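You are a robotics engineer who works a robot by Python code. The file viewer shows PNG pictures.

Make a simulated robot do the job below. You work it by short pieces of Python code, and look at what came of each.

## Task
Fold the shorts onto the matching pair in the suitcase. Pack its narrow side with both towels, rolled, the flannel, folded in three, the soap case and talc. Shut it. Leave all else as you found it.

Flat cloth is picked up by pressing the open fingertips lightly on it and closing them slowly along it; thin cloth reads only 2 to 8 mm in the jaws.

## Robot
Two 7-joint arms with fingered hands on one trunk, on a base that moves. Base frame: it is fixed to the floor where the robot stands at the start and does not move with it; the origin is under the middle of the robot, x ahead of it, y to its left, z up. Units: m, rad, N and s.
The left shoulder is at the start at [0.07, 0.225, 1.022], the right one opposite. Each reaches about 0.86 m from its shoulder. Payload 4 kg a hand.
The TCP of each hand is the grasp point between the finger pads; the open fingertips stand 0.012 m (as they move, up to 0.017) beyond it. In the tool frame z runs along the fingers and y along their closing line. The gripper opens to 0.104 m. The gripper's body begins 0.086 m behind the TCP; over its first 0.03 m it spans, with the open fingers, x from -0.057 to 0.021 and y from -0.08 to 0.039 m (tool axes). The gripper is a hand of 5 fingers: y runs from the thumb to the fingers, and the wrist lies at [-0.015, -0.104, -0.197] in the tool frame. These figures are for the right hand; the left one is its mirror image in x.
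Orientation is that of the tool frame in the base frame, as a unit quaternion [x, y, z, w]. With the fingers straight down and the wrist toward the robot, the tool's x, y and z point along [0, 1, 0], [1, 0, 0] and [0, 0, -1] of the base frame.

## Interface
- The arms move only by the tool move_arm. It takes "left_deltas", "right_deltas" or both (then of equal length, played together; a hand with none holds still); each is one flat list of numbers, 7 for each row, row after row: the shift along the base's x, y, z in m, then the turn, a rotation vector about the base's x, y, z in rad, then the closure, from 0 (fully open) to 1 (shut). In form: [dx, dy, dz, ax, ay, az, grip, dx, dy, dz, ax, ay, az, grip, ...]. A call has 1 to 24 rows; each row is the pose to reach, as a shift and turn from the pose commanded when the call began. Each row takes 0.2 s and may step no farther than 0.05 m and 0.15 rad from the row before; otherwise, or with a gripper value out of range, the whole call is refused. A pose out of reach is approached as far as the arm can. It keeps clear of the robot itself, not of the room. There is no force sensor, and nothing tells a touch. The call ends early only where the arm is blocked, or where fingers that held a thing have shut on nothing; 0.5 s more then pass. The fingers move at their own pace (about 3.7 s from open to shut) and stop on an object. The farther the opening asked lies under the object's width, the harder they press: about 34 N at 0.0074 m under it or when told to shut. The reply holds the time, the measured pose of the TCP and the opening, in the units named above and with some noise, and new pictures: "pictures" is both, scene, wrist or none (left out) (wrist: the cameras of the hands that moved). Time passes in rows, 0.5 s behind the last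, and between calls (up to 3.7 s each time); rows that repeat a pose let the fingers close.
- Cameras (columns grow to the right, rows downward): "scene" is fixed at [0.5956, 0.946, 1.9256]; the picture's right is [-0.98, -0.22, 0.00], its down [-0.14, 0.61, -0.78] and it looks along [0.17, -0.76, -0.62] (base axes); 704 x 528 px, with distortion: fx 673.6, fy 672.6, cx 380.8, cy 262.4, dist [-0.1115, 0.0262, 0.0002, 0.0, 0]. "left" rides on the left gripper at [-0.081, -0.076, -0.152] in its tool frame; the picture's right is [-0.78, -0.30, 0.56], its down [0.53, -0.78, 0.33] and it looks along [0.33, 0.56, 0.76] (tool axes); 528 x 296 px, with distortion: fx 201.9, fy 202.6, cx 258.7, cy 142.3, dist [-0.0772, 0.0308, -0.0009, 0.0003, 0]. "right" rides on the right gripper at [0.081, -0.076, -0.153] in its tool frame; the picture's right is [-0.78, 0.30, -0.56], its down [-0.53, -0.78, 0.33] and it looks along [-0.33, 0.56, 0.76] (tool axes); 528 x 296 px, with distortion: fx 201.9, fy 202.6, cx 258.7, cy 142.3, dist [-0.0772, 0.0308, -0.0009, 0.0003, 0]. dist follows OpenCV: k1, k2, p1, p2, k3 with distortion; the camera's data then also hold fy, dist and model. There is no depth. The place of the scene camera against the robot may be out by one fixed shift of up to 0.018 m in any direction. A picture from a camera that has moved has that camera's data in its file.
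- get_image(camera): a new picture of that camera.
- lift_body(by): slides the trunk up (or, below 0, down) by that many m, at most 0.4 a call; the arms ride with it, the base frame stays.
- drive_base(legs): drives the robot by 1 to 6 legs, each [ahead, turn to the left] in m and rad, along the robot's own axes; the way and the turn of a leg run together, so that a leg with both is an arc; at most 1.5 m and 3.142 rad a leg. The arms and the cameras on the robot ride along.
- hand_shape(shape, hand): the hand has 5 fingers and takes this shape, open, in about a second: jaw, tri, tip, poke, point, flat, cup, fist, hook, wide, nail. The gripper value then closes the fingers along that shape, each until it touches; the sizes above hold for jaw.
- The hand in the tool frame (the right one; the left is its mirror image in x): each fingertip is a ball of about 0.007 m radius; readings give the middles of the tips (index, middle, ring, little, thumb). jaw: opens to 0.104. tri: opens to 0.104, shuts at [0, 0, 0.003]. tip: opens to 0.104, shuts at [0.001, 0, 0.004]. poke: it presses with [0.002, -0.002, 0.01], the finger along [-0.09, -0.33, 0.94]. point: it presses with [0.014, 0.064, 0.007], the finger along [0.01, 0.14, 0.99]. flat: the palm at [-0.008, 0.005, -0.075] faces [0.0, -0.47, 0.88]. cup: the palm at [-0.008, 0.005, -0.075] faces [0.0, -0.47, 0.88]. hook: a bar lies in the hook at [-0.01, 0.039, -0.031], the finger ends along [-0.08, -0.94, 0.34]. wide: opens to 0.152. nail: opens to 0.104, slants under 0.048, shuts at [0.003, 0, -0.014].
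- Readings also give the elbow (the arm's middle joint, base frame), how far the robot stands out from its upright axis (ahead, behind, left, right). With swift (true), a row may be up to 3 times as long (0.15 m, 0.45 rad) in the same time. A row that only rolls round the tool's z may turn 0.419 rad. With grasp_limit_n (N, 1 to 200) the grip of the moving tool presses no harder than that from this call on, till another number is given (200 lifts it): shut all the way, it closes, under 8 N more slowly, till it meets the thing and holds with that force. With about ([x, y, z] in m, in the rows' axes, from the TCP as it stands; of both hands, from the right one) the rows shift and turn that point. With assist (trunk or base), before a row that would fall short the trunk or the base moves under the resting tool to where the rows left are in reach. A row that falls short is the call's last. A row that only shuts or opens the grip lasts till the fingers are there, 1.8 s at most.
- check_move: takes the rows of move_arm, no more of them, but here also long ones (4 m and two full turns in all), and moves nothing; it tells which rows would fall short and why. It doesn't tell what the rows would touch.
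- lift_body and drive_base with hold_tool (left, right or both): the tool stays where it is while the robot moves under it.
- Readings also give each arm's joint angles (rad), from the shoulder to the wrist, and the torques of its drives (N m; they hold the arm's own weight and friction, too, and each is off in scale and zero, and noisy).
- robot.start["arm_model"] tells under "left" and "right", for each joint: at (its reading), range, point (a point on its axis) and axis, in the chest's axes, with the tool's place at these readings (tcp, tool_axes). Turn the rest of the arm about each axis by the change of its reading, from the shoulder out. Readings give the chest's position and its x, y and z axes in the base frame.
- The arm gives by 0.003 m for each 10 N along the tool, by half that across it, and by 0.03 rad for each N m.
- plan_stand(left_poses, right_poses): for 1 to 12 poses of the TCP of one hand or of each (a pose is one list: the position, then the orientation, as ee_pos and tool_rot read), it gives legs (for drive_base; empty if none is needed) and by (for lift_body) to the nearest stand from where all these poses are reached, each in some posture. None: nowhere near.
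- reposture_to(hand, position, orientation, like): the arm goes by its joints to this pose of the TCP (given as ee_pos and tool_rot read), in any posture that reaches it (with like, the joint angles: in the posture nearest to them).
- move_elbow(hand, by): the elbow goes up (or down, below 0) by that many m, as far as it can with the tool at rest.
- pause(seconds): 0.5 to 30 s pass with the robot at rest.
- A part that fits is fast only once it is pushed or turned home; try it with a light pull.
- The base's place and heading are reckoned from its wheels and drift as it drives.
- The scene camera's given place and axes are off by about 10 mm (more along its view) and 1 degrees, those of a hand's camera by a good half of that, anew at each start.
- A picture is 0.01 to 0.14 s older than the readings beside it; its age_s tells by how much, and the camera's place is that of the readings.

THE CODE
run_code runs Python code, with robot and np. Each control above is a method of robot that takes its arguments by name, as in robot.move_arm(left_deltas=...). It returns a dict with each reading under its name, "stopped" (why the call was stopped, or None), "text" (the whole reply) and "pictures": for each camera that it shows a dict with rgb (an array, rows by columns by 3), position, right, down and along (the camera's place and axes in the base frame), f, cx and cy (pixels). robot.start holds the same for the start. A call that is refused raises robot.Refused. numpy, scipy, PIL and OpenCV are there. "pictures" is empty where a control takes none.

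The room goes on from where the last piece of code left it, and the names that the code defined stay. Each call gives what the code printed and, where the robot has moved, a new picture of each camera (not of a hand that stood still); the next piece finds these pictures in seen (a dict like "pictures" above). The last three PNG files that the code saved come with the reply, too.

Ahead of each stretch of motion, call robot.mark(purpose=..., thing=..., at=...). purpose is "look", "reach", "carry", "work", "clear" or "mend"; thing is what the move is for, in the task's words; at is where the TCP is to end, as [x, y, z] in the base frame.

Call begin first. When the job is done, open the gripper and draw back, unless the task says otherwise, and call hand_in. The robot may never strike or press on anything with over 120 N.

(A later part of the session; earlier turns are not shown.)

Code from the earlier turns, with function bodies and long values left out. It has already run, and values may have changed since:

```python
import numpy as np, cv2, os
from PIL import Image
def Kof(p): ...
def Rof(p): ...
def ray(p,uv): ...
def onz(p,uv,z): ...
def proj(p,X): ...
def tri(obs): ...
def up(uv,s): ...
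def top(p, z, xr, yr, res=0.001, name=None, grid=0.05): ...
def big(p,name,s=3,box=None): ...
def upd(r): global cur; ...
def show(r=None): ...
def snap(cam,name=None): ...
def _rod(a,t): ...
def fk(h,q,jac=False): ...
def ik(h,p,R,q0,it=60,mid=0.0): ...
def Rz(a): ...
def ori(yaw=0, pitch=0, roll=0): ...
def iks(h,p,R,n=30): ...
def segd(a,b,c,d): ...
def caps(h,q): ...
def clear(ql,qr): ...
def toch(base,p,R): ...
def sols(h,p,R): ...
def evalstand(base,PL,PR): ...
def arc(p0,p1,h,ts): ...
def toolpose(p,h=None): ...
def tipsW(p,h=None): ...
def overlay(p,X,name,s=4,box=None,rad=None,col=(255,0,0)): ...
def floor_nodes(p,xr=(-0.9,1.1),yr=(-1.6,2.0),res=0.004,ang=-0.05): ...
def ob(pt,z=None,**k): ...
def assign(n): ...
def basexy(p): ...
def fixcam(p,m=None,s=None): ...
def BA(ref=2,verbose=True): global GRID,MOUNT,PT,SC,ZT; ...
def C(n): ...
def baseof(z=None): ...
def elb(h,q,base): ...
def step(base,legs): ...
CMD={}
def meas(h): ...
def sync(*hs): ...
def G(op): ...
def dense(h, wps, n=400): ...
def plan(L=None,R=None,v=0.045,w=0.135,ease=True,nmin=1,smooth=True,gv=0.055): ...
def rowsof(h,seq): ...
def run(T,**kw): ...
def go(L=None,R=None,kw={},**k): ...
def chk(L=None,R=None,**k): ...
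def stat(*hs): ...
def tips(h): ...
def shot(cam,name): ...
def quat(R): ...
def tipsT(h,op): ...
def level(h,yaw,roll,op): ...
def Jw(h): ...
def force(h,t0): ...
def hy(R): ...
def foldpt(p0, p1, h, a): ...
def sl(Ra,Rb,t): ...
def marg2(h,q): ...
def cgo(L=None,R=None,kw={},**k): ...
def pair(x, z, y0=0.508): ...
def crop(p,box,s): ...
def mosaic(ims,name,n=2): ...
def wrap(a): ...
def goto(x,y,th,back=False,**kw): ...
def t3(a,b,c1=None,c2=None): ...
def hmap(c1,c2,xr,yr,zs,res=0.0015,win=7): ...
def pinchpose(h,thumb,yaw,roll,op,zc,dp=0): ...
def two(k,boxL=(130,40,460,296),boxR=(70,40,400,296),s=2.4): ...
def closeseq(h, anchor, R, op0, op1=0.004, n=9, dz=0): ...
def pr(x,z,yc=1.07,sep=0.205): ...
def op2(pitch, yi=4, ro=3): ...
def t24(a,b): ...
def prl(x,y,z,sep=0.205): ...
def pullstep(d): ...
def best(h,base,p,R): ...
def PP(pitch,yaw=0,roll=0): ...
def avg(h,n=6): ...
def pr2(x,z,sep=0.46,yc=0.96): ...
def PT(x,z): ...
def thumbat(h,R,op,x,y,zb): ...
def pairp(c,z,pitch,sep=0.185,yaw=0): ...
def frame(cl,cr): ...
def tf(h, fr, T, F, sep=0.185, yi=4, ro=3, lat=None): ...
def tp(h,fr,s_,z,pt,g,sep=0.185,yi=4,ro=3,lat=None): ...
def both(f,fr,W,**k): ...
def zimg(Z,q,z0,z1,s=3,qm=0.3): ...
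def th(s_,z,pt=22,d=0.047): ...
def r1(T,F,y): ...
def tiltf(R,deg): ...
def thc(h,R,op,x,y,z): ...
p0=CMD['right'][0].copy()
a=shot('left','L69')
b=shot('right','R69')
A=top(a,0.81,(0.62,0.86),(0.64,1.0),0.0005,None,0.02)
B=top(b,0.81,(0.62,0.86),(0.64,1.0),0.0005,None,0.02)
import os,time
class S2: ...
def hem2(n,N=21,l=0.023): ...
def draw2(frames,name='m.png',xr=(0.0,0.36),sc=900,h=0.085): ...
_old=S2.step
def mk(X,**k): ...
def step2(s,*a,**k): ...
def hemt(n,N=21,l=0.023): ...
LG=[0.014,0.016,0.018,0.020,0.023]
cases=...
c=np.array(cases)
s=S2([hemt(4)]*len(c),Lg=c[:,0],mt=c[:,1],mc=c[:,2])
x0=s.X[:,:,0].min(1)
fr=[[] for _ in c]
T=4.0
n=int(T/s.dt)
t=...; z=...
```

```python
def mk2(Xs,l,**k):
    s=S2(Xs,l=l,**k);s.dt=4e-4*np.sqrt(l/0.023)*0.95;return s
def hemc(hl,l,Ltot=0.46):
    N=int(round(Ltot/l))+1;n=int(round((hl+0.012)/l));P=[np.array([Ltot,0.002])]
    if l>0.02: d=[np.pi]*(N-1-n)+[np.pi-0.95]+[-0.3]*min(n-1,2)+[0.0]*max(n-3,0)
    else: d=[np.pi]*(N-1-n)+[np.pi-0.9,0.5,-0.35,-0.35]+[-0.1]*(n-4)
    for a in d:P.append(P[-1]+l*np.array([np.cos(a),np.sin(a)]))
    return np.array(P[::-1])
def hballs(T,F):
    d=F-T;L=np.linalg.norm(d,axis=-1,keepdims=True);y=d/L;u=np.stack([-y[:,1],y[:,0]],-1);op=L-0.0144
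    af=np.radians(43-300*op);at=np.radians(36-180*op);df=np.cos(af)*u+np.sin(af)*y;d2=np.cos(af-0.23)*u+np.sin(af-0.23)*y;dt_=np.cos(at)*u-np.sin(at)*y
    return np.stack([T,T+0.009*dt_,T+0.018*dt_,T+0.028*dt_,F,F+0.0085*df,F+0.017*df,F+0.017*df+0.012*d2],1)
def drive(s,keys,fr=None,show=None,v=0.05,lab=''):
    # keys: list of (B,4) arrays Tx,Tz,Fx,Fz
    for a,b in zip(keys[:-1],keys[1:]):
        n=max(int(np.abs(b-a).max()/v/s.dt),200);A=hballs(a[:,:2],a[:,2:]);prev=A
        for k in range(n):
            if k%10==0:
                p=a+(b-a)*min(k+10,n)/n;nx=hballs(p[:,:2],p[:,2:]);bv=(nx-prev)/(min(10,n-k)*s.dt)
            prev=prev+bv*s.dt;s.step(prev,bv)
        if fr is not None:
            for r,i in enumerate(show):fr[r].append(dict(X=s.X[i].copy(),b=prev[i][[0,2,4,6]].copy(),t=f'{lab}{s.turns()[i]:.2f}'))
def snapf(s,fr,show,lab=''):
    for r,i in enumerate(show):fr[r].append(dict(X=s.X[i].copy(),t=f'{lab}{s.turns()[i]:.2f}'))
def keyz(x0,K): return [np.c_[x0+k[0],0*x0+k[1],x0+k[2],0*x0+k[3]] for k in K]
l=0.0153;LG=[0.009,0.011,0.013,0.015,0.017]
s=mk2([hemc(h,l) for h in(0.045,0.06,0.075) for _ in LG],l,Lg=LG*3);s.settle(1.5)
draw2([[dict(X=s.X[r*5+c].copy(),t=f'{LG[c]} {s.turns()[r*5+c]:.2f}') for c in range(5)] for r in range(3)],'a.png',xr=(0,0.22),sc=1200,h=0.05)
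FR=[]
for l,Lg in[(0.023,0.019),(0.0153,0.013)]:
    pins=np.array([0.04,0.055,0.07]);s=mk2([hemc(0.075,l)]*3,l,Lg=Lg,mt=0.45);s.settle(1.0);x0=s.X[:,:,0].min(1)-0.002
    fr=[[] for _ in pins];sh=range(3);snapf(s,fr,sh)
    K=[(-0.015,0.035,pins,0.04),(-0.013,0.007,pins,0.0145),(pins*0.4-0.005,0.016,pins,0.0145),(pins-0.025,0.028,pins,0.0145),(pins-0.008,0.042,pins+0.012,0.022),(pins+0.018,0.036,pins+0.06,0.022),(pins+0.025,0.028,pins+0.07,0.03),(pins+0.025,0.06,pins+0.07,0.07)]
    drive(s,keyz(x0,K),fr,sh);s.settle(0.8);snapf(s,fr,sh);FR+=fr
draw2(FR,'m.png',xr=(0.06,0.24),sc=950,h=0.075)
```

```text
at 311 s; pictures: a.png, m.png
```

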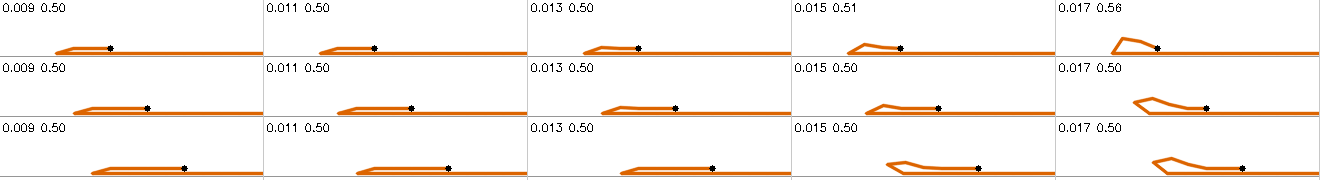

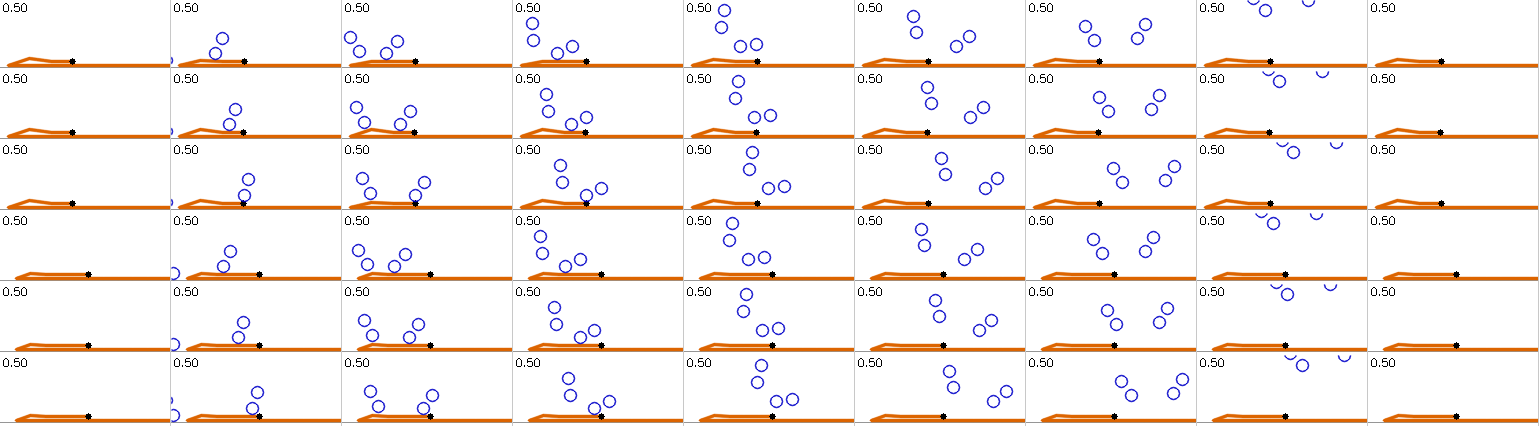

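```python
def ony(c,uv,y):
    d=ray(c,uv)[0];o=np.array(c['position']);return o+d*(y-o[1])/d[1]
b=C('R63')
for uv in[(432,110),(437,80),(445,68),(470,66),(500,76),(520,100),(535,122),(570,148),(603,170)]:
    print(ony(b,np.array(uv)/5+[170,40]-0.4,0.947).round(4))
big(C('L64'),'a.png',12,(310,85,400,160));big(C('L69'),'b.png',12,(255,100,345,185))
print(C('L64')['position'],C('L69')['position'])
```

```text
[0.6967 0.947  0.7898]
[0.692  0.947  0.8015]
[0.6919 0.947  0.8071]
[0.6982 0.947  0.8124]
[0.7083 0.947  0.8147]
[0.7189 0.947  0.8105]
[0.7282 0.947  0.8057]
[0.7445 0.947  0.8034]
[0.7598 0.947  0.8021]
[0.5886 0.9713 1.0194] [0.6109 0.8736 1.0394]
at 311 s; pictures: a.png, b.png
```

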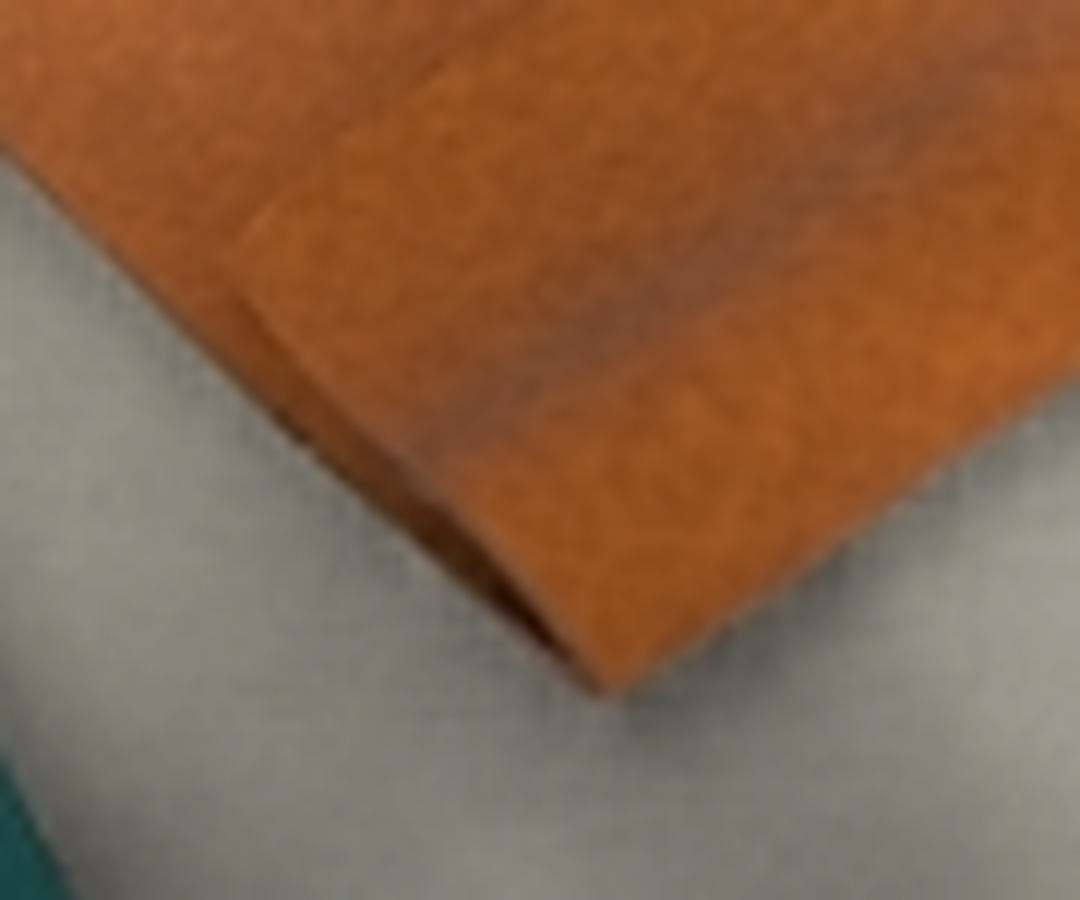

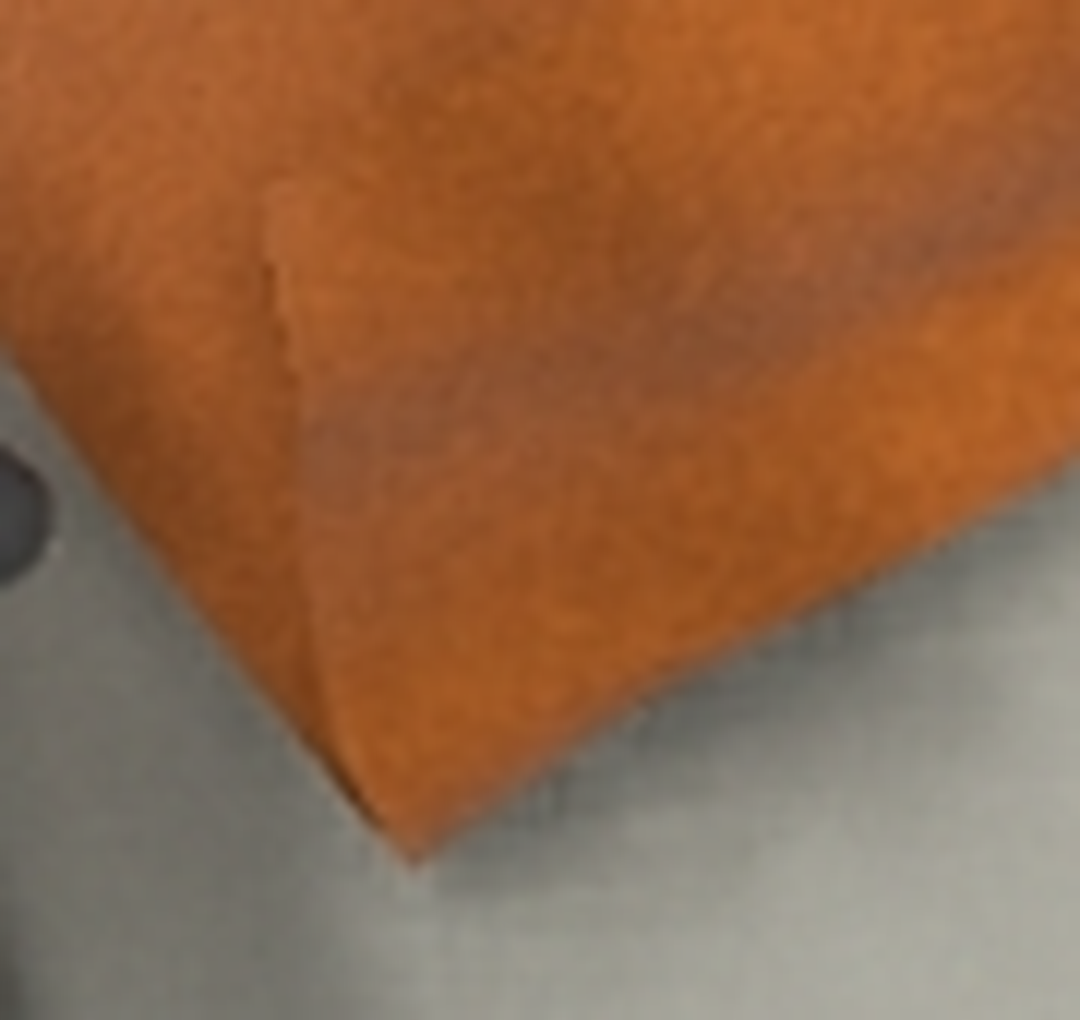

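```python
FR=[]
for l,Lg in[(0.023,0.021),(0.0153,0.016)]:
    pins=np.array([0.04,0.055,0.07]);s=mk2([hemc(0.075,l)]*3,l,Lg=Lg,mt=0.45);s.settle(1.0);x0=s.X[:,:,0].min(1)-0.002
    fr=[[] for _ in pins];sh=range(3);snapf(s,fr,sh)
    K=[(-0.015,0.035,pins,0.04),(-0.013,0.007,pins,0.0135),(pins*0.35-0.005,0.007,pins,0.0135),(pins-0.027,0.016,pins,0.0135),(pins-0.004,0.038,pins+0.016,0.02),(pins+0.018,0.036,pins+0.06,0.022),(pins+0.025,0.024,pins+0.07,0.03),(pins+0.025,0.06,pins+0.07,0.07)]
    drive(s,keyz(x0,K),fr,sh);s.settle(0.8);snapf(s,fr,sh);FR+=fr
draw2(FR,'m.png',xr=(0.06,0.24),sc=950,h=0.075)
```

```text
at 311 s; pictures: m.png
```

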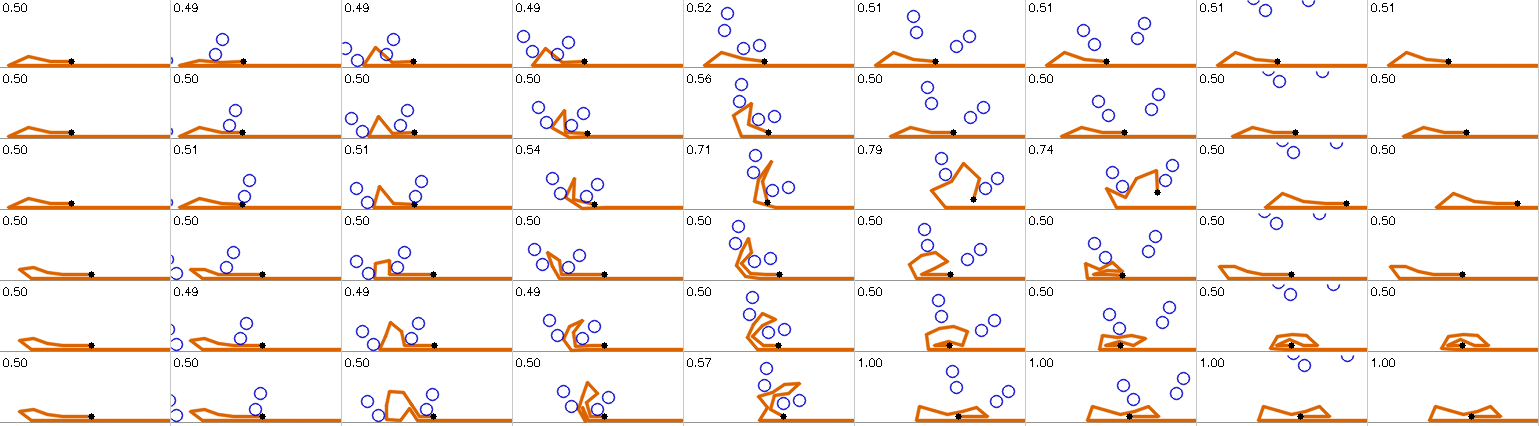

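```python
big(C('R68'),'a.png',11,(140,85,280,215));big(C('L68'),'b.png',11,(335,5,485,95))
print(C('R68')['position'],C('L68')['position'])
```

```text
[0.8199 0.7648 0.9949] [0.6103 0.8734 1.0398]
at 311 s; pictures: a.png, b.png
```

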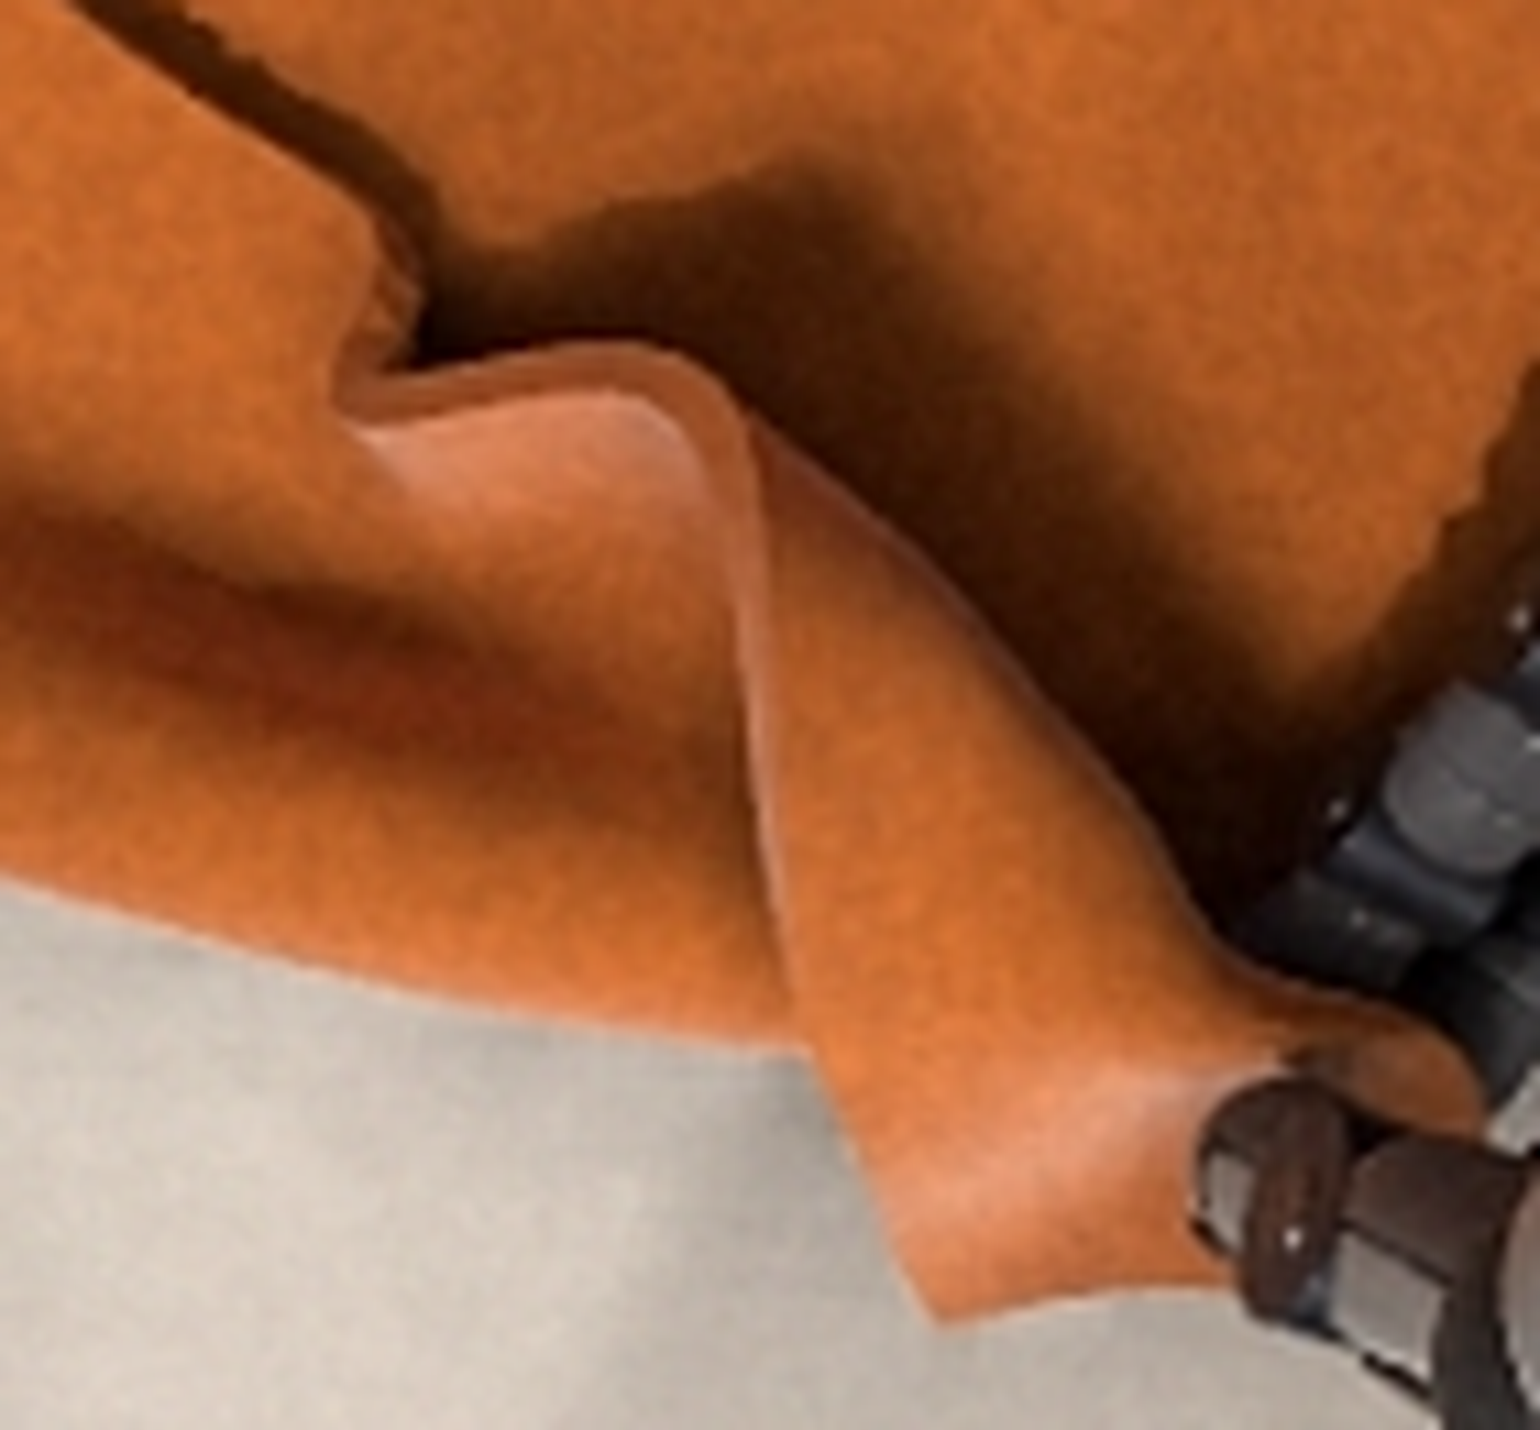

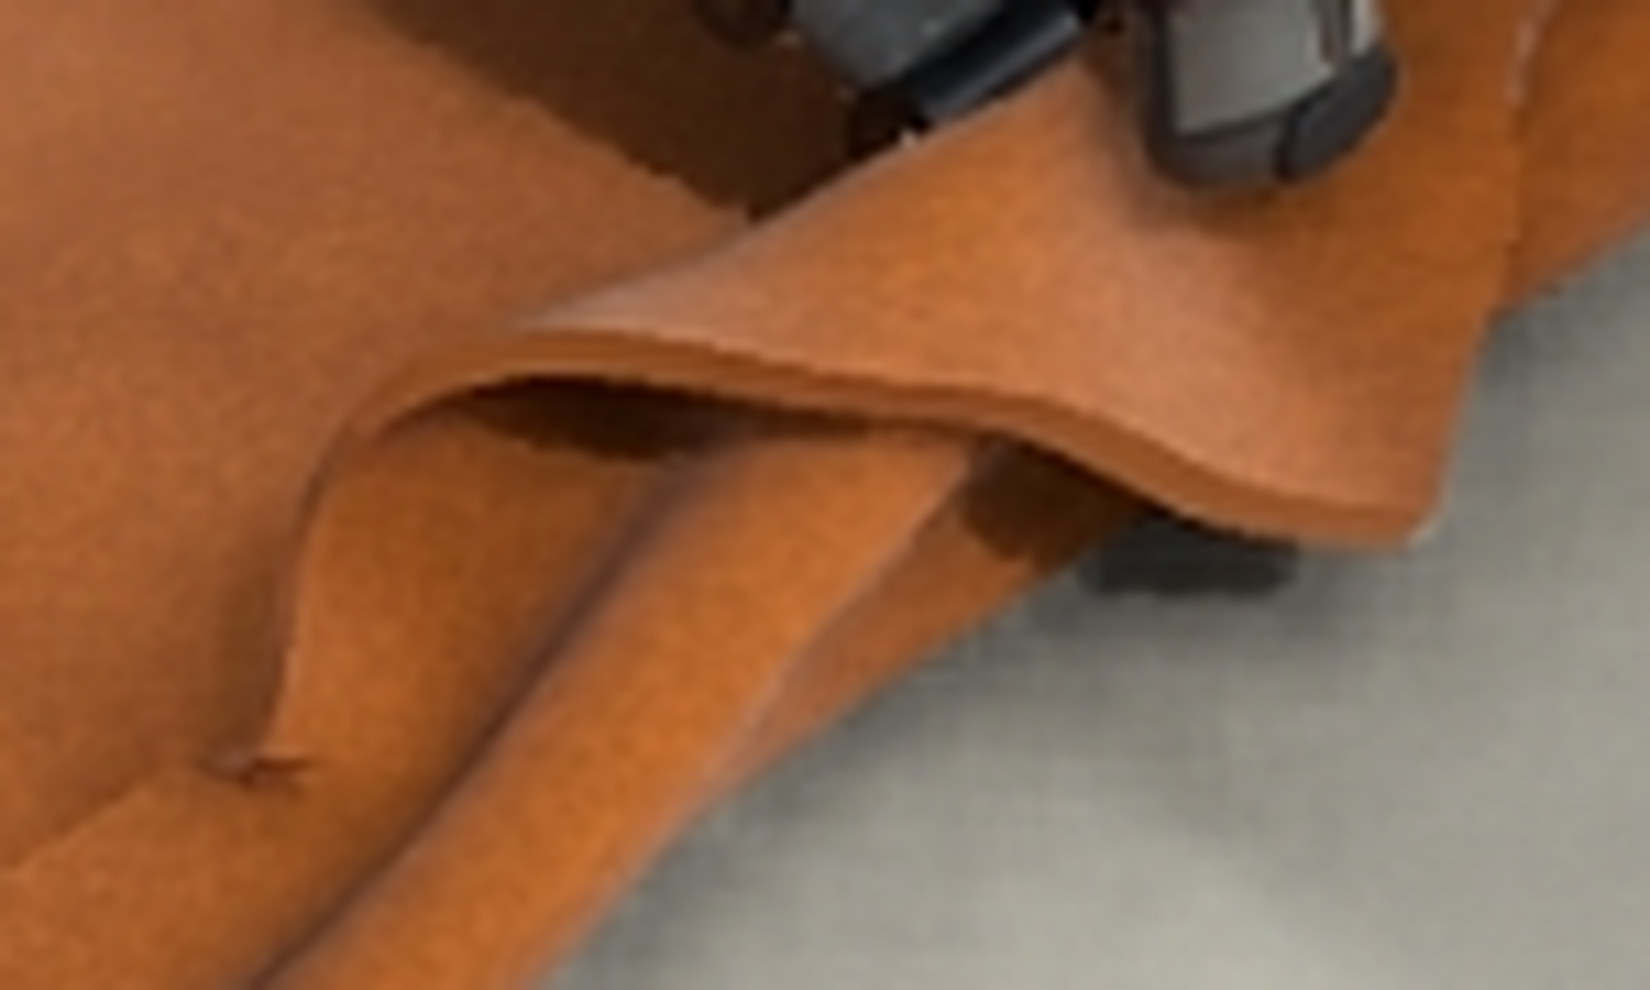

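```python
code2=r'''
import numpy as np
class S3:
    def __init__(s,X,l,Lg,mt,mc,mf,th=0.004):
        s.X=np.array(X,float);s.B,s.N=s.X.shape[:2];s.V=np.zeros_like(s.X);b=lambda v:np.broadcast_to(np.asarray(v,float),(s.B,)).copy()
        s.Lg,s.mt,s.mc,s.mf=b(Lg),b(mt),b(mc),b(mf);s.th=th;s.l=l;s.m=0.11*l;s.kb=1.08*s.Lg**3/l;s.dt=5e-4*np.sqrt(l/0.023)
        s.xt=np.zeros((s.B,s.N));s.xc=np.zeros((s.B,s.N,s.N-1));s.xb=np.zeros((s.B,8,s.N-1));s.xp=np.zeros((s.B,s.N));s.cnt=0
        i=np.arange(s.N)[:,None];j=np.arange(s.N-1)[None];s.ok=(i!=j)&(i!=j+1);s.g=np.full(s.N,s.m*9.81);s.g[[0,-1]]*=0.5
        s.Z=s.X[...,0]+1j*s.X[...,1];s.W=np.zeros_like(s.Z);s.Q=None;s.Fp=np.zeros(s.B,complex)
    def xy(s): return np.stack([s.Z.real,s.Z.imag],-1)
    def step(s,balls=None,bv=None,palm=None):
        Z,W,dt,N=s.Z,s.W,s.dt,s.N;F=-1j*s.g-W*(s.m*6)
        E=Z[:,1:]-Z[:,:-1];L=np.abs(E);T=E/L;dw=(W[:,1:]-W[:,:-1])*T.conj();w=dw.imag/L
        a=np.angle(T[:,1:]*T[:,:-1].conj());s.a=a;M=s.kb[:,None]*(a*(1+(a*a/7.5)**2)+0.02*(w[:,1:]-w[:,:-1]))
        q=np.zeros_like(L);q[:,1:]-=M;q[:,:-1]+=M;f=((900*(L-s.l)+0.5*dw.real)-1j*q/L)*T;F[:,:-1]+=f;F[:,1:]-=f
        pen=np.maximum(s.th/2-Z.imag,0);n=np.maximum(700*pen-0.5*W.imag,0)*(pen>0);lim=s.mt[:,None]*n/700;s.xt=np.clip(s.xt+W.real*dt,-lim,lim);F+=1j*n-700*s.xt
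        if s.cnt%25==0:
            Cn=(Z[:,1:]+Z[:,:-1])/2;D=(Z[:,:,None]-Cn[:,None])*T.conj()[:,None];m=(np.abs(D.imag)<s.th+0.005)&(np.abs(D.real)<s.l/2+s.th+0.004)&s.ok;s.P=np.nonzero(m);s.xc*=m
            s.Q=None
        if balls is not None and s.Q is None:
            Cn=(Z[:,1:]+Z[:,:-1])/2;D=(balls[:,:,None]-Cn[:,None])*T.conj()[:,None];m=(np.abs(D.imag)<0.014)&(np.abs(D.real)<s.l/2+0.013);s.Q=np.nonzero(m);s.xb*=m
        s.cnt+=1;b,i,j=s.P;Zf=Z.ravel();Wf=W.ravel();I=[];FF=[]
        if len(b):
            bi=b*N+i;bj=b*N+j;e=Zf[bj+1]-Zf[bj];D=Zf[bi]-Zf[bj];t=np.clip((D/e).real,0,1);r=D-t*e;d=np.abs(r)+1e-9;nn=r/d
            rv=(Wf[bi]-(1-t)*Wf[bj]-t*Wf[bj+1])*nn.conj();pen=np.maximum(s.th-d,0);n=np.maximum(500*pen-0.2*rv.real,0)*(pen>0)
            lim=s.mc[b]*n/350;x=np.clip(s.xc[b,i,j]+rv.imag*dt,-lim,lim);s.xc[b,i,j]=x;f=(n-350j*x)*nn;I+=[bi,bj,bj+1];FF+=[f,-(1-t)*f,-t*f]
        if balls is not None and len(s.Q[0]):
            b,i,j=s.Q;bj=b*N+j;e=Zf[bj+1]-Zf[bj];D=balls[b,i]-Zf[bj];t=np.clip((D/e).real,0,1);r=t*e-D;d=np.abs(r)+1e-9;nn=r/d
            rv=((1-t)*Wf[bj]+t*Wf[bj+1]-bv[b,i])*nn.conj();pen=np.maximum(0.007+s.th/2-d,0);n=np.maximum(np.minimum(450*pen,0.9)-0.15*rv.real,0)*(pen>0)
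            lim=s.mf[b]*n/350;x=np.clip(s.xb[b,i,j]+rv.imag*dt,-lim,lim);s.xb[b,i,j]=x;f=(n-350j*x)*nn;I+=[bj,bj+1];FF+=[(1-t)*f,t*f]
        if I:
            I=np.concatenate(I);FF=np.concatenate(FF);F+=(np.bincount(I,FF.real,s.B*N)+1j*np.bincount(I,FF.imag,s.B*N)).reshape(s.B,N)
        if palm is not None:
            x0,x1,z,vx,sl=palm;zz=z[:,None]+sl[:,None]*(Z.real-x0[:,None]);pen=np.maximum(Z.imag+s.th/2-zz,0)*((Z.real>x0[:,None])&(Z.real<x1[:,None]));n=np.maximum(np.minimum(450*pen,0.9)+0.15*W.imag,0)*(pen>0)
            lim=s.mf[:,None]*n/350;s.xp=np.clip(s.xp+(W.real-vx[:,None])*dt,-lim,lim);f=-1j*n-350*s.xp+n*sl[:,None];F+=f;s.Fp=f.sum(1)
        W+=F*(dt/s.m);Z+=W*dt
    def settle(s,T):
        for _ in range(int(T/s.dt)):s.step()
    def turns(s): return s.a.sum(1)/2/np.pi
    def outer(s): return np.maximum.accumulate(np.cumsum(s.a[:,::-1],1),1)[:,-1]/2/np.pi
    def core(s):
        Z=s.Z;x0=Z.real.min(1)-0.002;up=Z.imag>0.0045;x1=np.where(up,Z.real,x0[:,None]).max(1)+0.002;h=Z.imag.max(1)+0.002;return x0,x1,h,Z.real[:,-1]-x0
def hb(T,F):
    d=F-T;L=np.abs(d);y=d/L;u=1j*y;op=L-0.0144;af=np.radians(43-300*op);at=np.radians(36-180*op)
    df=np.cos(af)*u+np.sin(af)*y;d2=np.cos(af-0.23)*u+np.sin(af-0.23)*y;dt_=np.cos(at)*u-np.sin(at)*y
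    return np.stack([T,T+0.009*dt_,T+0.018*dt_,T+0.028*dt_,F,F+0.0085*df,F+0.017*df,F+0.017*df+0.012*d2],1)
def drv(s,keys,fr=None,show=None,v=0.08):
    for (T0,F0),(T1,F1) in zip(keys[:-1],keys[1:]):
        n=max(int(np.percentile(np.maximum(abs(T1-T0),abs(F1-F0)),80)/v/s.dt),200);prev=hb(T0,F0);s.Q=None
        for k in range(n):
            if k%20==0:
                u=min(k+20,n)/n;bv=(hb(T0+(T1-T0)*u,F0+(F1-F0)*u)-prev)/(min(20,n-k)*s.dt)
            prev=prev+bv*s.dt;s.step(prev,bv)
        if fr is not None:
            X=s.xy()
            for r,i in enumerate(show):fr[r].append(dict(X=X[i],b=np.c_[prev[i].real,prev[i].imag][[0,2,4,6]],t='%.2f'%s.turns()[i]))
def hemc(hl,l,Ltot=0.46):
    N=int(round(Ltot/l))+1;n=int(round((hl+0.012)/l));P=[np.array([Ltot,0.002])]
    if l>0.02: d=[np.pi]*(N-1-n)+[np.pi-0.95]+[-0.3]*min(n-1,2)+[0.0]*max(n-3,0)
    else: d=[np.pi]*(N-1-n)+[np.pi-0.9,0.5,-0.35,-0.35]+[-0.1]*(n-4)
    for a in d:P.append(P[-1]+l*np.array([np.cos(a),np.sin(a)]))
    return np.array(P[::-1])
'''
exec(code2)
def snap3(s,fr,show):
    X=s.xy();c=s.core()
    for r,i in enumerate(show):fr[r].append(dict(X=X[i],t='%.2f o%.2f w%.0f h%.0f'%(s.turns()[i],s.outer()[i],1e3*(c[1][i]-c[0][i]),1e3*c[2][i])))
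FR=[]
for l,LG in[(0.023,[0.015,0.017,0.019,0.021]),(0.0192,[0.013,0.015,0.017,0.019]),(0.0153,[0.011,0.013,0.015,0.017])]:
    s=S3([hemc(h,l) for h in(0.04,0.075) for _ in LG],l,LG*2,0.45,0.7,1.0);s.settle(1.2);fr=[[] for _ in range(8)];snap3(s,fr,range(8));FR.append([f[0] for f in fr])
draw2(FR,'a.png',xr=(0.0,0.17),sc=1100,h=0.05)
t=time.time();s=S3([hemc(0.075,0.0192)]*200,0.0192,0.016,0.45,0.7,1.0);s.settle(0.5);print(time.time()-t)
```

```text
Traceback (most recent call last):
  File "code121", line 71, in <module>
    s=S3([hemc(h,l) for h in(0.04,0.075) for _ in LG],l,LG*2,0.45,0.7,1.0);s.settle(1.2);fr=[[] for _ in range(8)];snap3(s,fr,range(8));FR.append([f[0] for f in fr])
ValueError: setting an array element with a sequence. The requested array has an inhomogeneous shape after 1 dimensions. The detected shape was (8,) + inhomogeneous part.
at 311 s; pictures: none, as the robot has not moved
```

```python
code2=code2.replace("else: d=[np.pi]*(N-1-n)+[np.pi-0.9,0.5,-0.35,-0.35]+[-0.1]*(n-4)","else: d=[np.pi]*(N-1-n)+([np.pi-0.9,0.4,-0.35,-0.35]+[-0.1]*9)[:n]")
exec(code2)
FR=[]
for l,LG in[(0.023,[0.015,0.017,0.019,0.021]),(0.0192,[0.013,0.015,0.017,0.019]),(0.0153,[0.011,0.013,0.015,0.017])]:
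    s=S3([hemc(h,l) for h in(0.05,0.075) for _ in LG],l,LG*2,0.45,0.7,1.0);s.settle(1.2);fr=[[] for _ in range(8)];snap3(s,fr,range(8));FR.append([f[0] for f in fr])
draw2(FR,'a.png',xr=(0.0,0.17),sc=1100,h=0.05)
t=time.time();s=S3([hemc(0.075,0.0192)]*200,0.0192,0.016,0.45,0.7,1.0);s.settle(0.5);print(time.time()-t)
```

```text
0.4576878547668457
at 311 s; pictures: a.png
```

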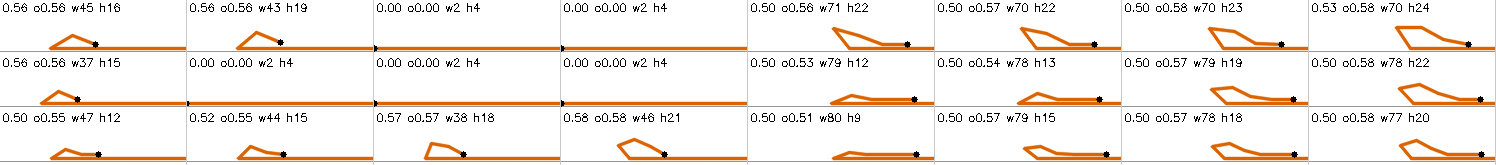

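```python
import multiprocessing as mp
MESH=[(0.023,0.016),(0.0192,0.016),(0.0153,0.0145)]
from scipy.spatial import ConvexHull
def keysof(P,x0,zo,xs=1.0):
    # P (B,K,4): thumb x, thumb z, distance, pitch(deg)
    K=[]
    for k in range(P.shape[1]):
        d=np.clip(P[:,k,2],0.018,0.11);pt=np.radians(np.clip(P[:,k,3],-48,48));T=x0+P[:,k,0]+1j*(np.maximum(P[:,k,1],0.007)+zo);F=T+d*np.exp(1j*pt)
        b=hb(T,F);lift=np.maximum(0.0095-b[:,4:].imag.min(1),0);lift=np.maximum(lift,0.007-T.imag);K.append((T+1j*lift,F+1j*lift))
    return [(K[0][0]+0.035j,K[0][1]+0.035j)]+K+[(K[-1][0]+0.04j-0.003,K[-1][1]+0.04j+0.006)]
def score1(s):
    x0,x1,h,rem=s.core();w=x1-x0;per=2*np.hypot(w,h)*0.55+(w+h)*1.1;left=rem-w*0.5
    n=(-per+np.sqrt(per**2+4*0.0126*left))/(2*0.0126);tot=0.6*s.turns()+0.4*s.outer()+n-0.2
    return tot-8*np.maximum(w-0.05,0)-1.0*(s.outer()<0.85)
def roll1(args,show=None):
    P,mi,seed,nv=args;l,Lg=MESH[mi];r=np.random.default_rng(seed);C_=len(P);rep=lambda v:np.tile(v,C_)
    hl=r.uniform(0.062,0.088,nv);s=S3([hemc(h,l) for h in rep(hl)],l,rep(Lg*r.uniform(0.92,1.08,nv)),rep(r.uniform(0.3,0.6,nv)),rep(r.uniform(0.45,0.9,nv)),rep(r.uniform(0.8,1.3,nv)))
    s.settle(0.4);x0=s.core()[0]+rep(r.normal(0,0.003,nv));zo=rep(r.normal(0,0.001,nv));fr=None
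    if show is not None: fr=[[] for _ in show];snap3(s,fr,show)
    drv(s,keysof(np.repeat(P,nv,0),x0,zo),fr,show);s.settle(0.6)
    if show is not None: snap3(s,fr,show);return fr,s
    return np.nan_to_num(score1(s)).reshape(C_,nv)
def cem(fun,mu,sd,gens,pop=48,nv=3,tmax=100,seed0=0):
    t0=time.time();r=np.random.default_rng(seed0)
    with mp.get_context('fork').Pool(2) as pool:
        for g in range(gens):
            P=mu+sd*r.normal(size=(pop,)+mu.shape);P[0]=mu
            R=np.hstack(pool.map(fun,[(P,mi,seed0+g*7+mi,nv) for mi in(2,1,0)]));sc=R.mean(1)-0.3*R.std(1);e=np.argsort(-sc)[:pop//5]
            mu=P[e].mean(0);sd=0.65*sd+0.35*np.maximum(P[e].std(0),[0.0008,0.0006,0.0008,1.0]);print(g,'mu %.2f best %.2f mean %.2f'%(sc[0],sc.max(),sc.mean()),end=' | ')
            if time.time()-t0>tmax:break
    return mu,sd
mu1=np.array([[-0.013,0.007,0.07,5],[0.014,0.007,0.042,8],[0.03,0.016,0.026,-5],[0.052,0.036,0.026,-42],[0.073,0.034,0.044,-18],[0.08,0.024,0.046,8]])
sd1=np.tile([0.006,0.004,0.006,9.],(6,1))
mu1,sd1=cem(roll1,mu1,sd1,40,tmax=80);print(mu1)
```

```text
Traceback (most recent call last):
  File "code123", line 35, in <module>
    mu1,sd1=cem(roll1,mu1,sd1,40,tmax=80);print(mu1)
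            ~~~^^^^^^^^^^^^^^^^^^^^^^^^^^
  File "code123", line 29, in cem
    R=np.hstack(pool.map(fun,[(P,mi,seed0+g*7+mi,nv) for mi in(2,1,0)]));sc=R.mean(1)-0.3*R.std(1);e=np.argsort(-sc)[:pop//5]
                ~~~~~~~~^^^^^^^^^^^^^^^^^^^^^^^^^^^^^^^^^^^^^^^^^^^^^^^
_pickle.PicklingError: Can't pickle <function roll1 at 0x7f2672067240>: attribute lookup roll1 on __main__ failed
at 311 s; pictures: none, as the robot has not moved
```

```python
def pmap(fun,args):
    ctx=mp.get_context('fork');ps=[]
    for a in args:
        r,w=ctx.Pipe(False);p=ctx.Process(target=lambda a=a,w=w:w.send(fun(a)));p.start();ps.append((p,r))
    out=[r.recv() for p,r in ps]
    for p,r in ps:p.join()
    return out
def cem(fun,mu,sd,gens,pop=48,nv=3,tmax=100,seed0=0):
    t0=time.time();r=np.random.default_rng(seed0)
    for g in range(gens):
        P=mu+sd*r.normal(size=(pop,)+mu.shape);P[0]=mu
        R=np.hstack(pmap(fun,[(P,mi,seed0+g*7+mi,nv) for mi in(2,1,0)]));sc=R.mean(1)-0.3*R.std(1);e=np.argsort(-sc)[:pop//5]
        mu=P[e].mean(0);sd=0.65*sd+0.35*np.maximum(P[e].std(0),[0.0008,0.0006,0.0008,1.0]);print(g,'mu %.2f best %.2f mean %.2f'%(sc[0],sc.max(),sc.mean()),end=' | ')
        if time.time()-t0>tmax:break
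    return mu,sd
t=time.time();mu1,sd1=cem(roll1,mu1,sd1,40,tmax=60);print(mu1,time.time()-t)
```

```text
0 mu 0.86 best 1.98 mean 1.11 | 1 mu 1.10 best 1.90 mean 1.14 | 2 mu 1.88 best 1.88 mean 1.26 | 3 mu 1.44 best 2.11 mean 1.26 | 4 mu 1.42 best 1.69 mean 1.24 | 5 mu 1.55 best 1.75 mean 1.31 | 6 mu 1.76 best 1.93 mean 1.55 | 7 mu 1.48 best 2.15 mean 1.54 | 8 mu 1.76 best 2.03 mean 1.55 | 9 mu 1.47 best 2.33 mean 1.67 | 10 mu 1.90 best 2.04 mean 1.69 | [[ -0.0159   0.0067   0.0737   2.2852]
 [  0.0175   0.0059   0.0315  10.0542]
 [  0.034    0.0097   0.0271 -12.8387]
 [  0.0492   0.0442   0.0191 -41.9558]
 [  0.0775   0.0264   0.0535 -12.8015]
 [  0.0809   0.0226   0.0521   1.9908]] 60.58498191833496
at 311 s; pictures: none, as the robot has not moved
```

```python
t=time.time();mu1,sd1=cem(roll1,mu1,sd1,60,pop=60,nv=4,tmax=200,seed0=100);print(mu1,sd1,time.time()-t)
FR=[]
for mi in range(3):
    fr,s=roll1((mu1[None],mi,999,4),range(4));FR+=fr
draw2(FR,'m.png',xr=(0.05,0.21),sc=950,h=0.07)
```

```text
0 mu 1.82 best 2.08 mean 1.67 | 1 mu 1.33 best 1.77 mean 1.39 | 2 mu 2.05 best 2.20 mean 1.77 | 3 mu 1.72 best 2.07 mean 1.66 | 4 mu 1.81 best 2.20 mean 1.72 | 5 mu 2.02 best 2.45 mean 1.77 | 6 mu 1.88 best 2.30 mean 1.83 | 7 mu 2.15 best 2.31 mean 2.02 | 8 mu 2.26 best 2.30 mean 2.00 | 9 mu 2.27 best 2.42 mean 1.95 | 10 mu 1.77 best 2.10 mean 1.57 | 11 mu 2.05 best 2.29 mean 1.87 | 12 mu 2.17 best 2.34 mean 1.95 | 13 mu 2.13 best 2.27 mean 1.98 | 14 mu 1.90 best 2.18 mean 1.75 | 15 mu 2.28 best 2.34 mean 1.97 | 16 mu 1.92 best 2.08 mean 1.88 | 17 mu 1.63 best 2.09 mean 1.75 | 18 mu 2.06 best 2.27 mean 1.99 | 19 mu 1.96 best 2.27 mean 1.95 | 20 mu 1.92 best 2.25 mean 1.87 | 21 mu 2.02 best 2.23 mean 1.98 | 22 mu 1.92 best 2.10 mean 1.84 | 23 mu 2.14 best 2.21 mean 2.00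 | [[ -0.0162   0.006    0.0735   4.8171]
 [  0.0163   0.0036   0.0315   9.4408]
 [  0.0299   0.0111   0.0267 -13.454 ]
 [  0.0452   0.0435   0.0148 -22.6835]
 [  0.0764   0.0257   0.0554 -10.6392]
 [  0.0865   0.0313   0.0534   5.8207]] [[0.0009 0.0006 0.0011 1.1712]
 [0.0019 0.0009 0.0013 1.0059]
 [0.0014 0.0016 0.0008 1.3266]
 [0.0012 0.0007 0.0009 2.5452]
 [0.0012 0.0011 0.0021 1.5207]
 [0.002  0.0027 0.0029 2.106 ]] 204.2353298664093
at 311 s; pictures: m.png
```

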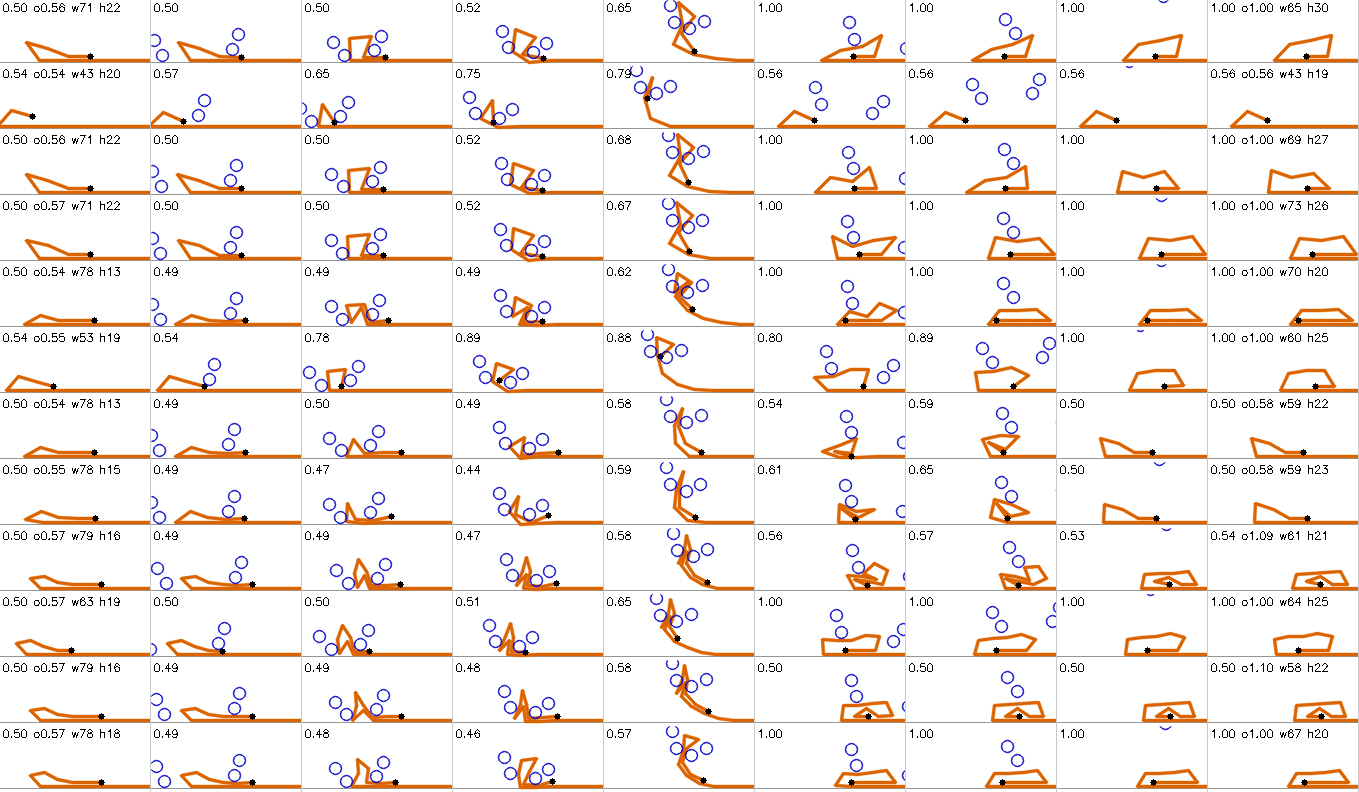

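```python
def bank(args):
    mi,seed=args;P=mu1[None];l,Lg=MESH[mi];fr,s=roll1((P,mi,seed,60),[0]);x0,x1,h,rem=s.core();ok=(s.outer()>0.9)
    return dict(X=s.xy()[ok],Lg=s.Lg[ok],mt=s.mt[ok],mc=s.mc[ok],mf=s.mf[ok],t=s.turns()[ok],w=(x1-x0)[ok])
BK=pmap(bank,[(mi,5) for mi in range(3)]);print([(len(b['t']),b['t'].mean().round(2),b['w'].mean().round(3)) for b in BK])
def fromb(B,mi,idx): b=B[mi];return S3(b['X'][idx],MESH[mi][0],b['Lg'][idx],b['mt'][idx],b['mc'][idx],b['mf'][idx])
def palmrun(args):
    mi,hs,gr=args;n=8;idx=np.tile(np.arange(n),len(hs));s=fromb(BK,mi,idx);s.settle(0.1);x0=s.core()[0];H=np.repeat(hs,n);t0=s.turns().copy();T=4.6;m=int(T/s.dt);show=[i*n for i in range(len(hs))];fr=[[] for _ in show];snap3(s,fr,show);e0=s.Z.real[:,-1].copy()
    for k in range(m):
        t=k*s.dt;d=max(t-0.4,0)*0.08;z=np.maximum(H+gr*d,0.04-t*0.08)
        s.step(palm=(x0*0-1,x0*0+1,z,np.full(len(H),0.08*(t>0.4)),np.zeros(len(H))))
        if k%(m//4)==m//4-1: snap3(s,fr,show)
    s.settle(0.6);snap3(s,fr,show)
    return (s.turns()-t0).reshape(-1,n).round(2),(s.Z.real[:,-1]-e0).reshape(-1,n).round(2),s.mt[:n].round(2),fr
out=pmap(palmrun,[(mi,[0.013,0.016,0.019],0.03) for mi in range(3)])
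for o in out:print(o[0],o[1],o[2],sep='\n')
draw2(sum([o[3] for o in out],[]),'m.png',xr=(0.10,0.42),sc=750,h=0.06)
```

```text
[(42, np.float64(1.0), np.float64(0.064)), (40, np.float64(0.96), np.float64(0.054)), (60, np.float64(0.78), np.float64(0.059))]
[[-0. -0.  0. -0.  0. -0. -0.  0.]
 [-0. -0.  0. -0.  0. -0. -0.  0.]
 [-0. -0.  0. -0.  0. -0. -0.  0.]]
[[-0.   -0.01 -0.   -0.   -0.   -0.01 -0.01 -0.01]
 [-0.   -0.01 -0.   -0.   -0.   -0.01 -0.01  0.  ]
 [ 0.   -0.   -0.   -0.    0.   -0.   -0.01  0.  ]]
[0.56 0.4  0.54 0.42 0.52 0.45 0.3  0.31]
[[-0.   -0.3  -0.    0.    0.    0.07  0.    0.  ]
 [-0.    0.06 -0.    0.    0.    0.07  0.51  0.07]
 [-0.    0.06  0.   -0.    0.    0.07  0.51 -0.  ]]
[[-0.    0.14 -0.   -0.    0.   -0.    0.03 -0.01]
 [-0.    0.02  0.   -0.    0.    0.22  0.   -0.  ]
 [-0.    0.   -0.   -0.   -0.    0.12  0.   -0.  ]]
[0.56 0.54 0.48 0.51 0.51 0.31 0.34 0.36]
[[-0.    0.    0.38  0.    0.   -0.    0.    0.  ]
 [-0.    0.22  0.06 -0.    0.    0.    0.    0.  ]
 [ 0.    0.01 -0.   -0.   -0.    0.55  0.   -0.  ]]
[[-0.    0.05  0.    0.   -0.   -0.    0.   -0.  ]
 [-0.    0.    0.   -0.   -0.   -0.   -0.   -0.  ]
 [-0.    0.   -0.   -0.   -0.   -0.   -0.   -0.  ]]
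[0.56 0.4  0.54 0.42 0.48 0.52 0.45 0.51]
at 311 s; pictures: m.png
```

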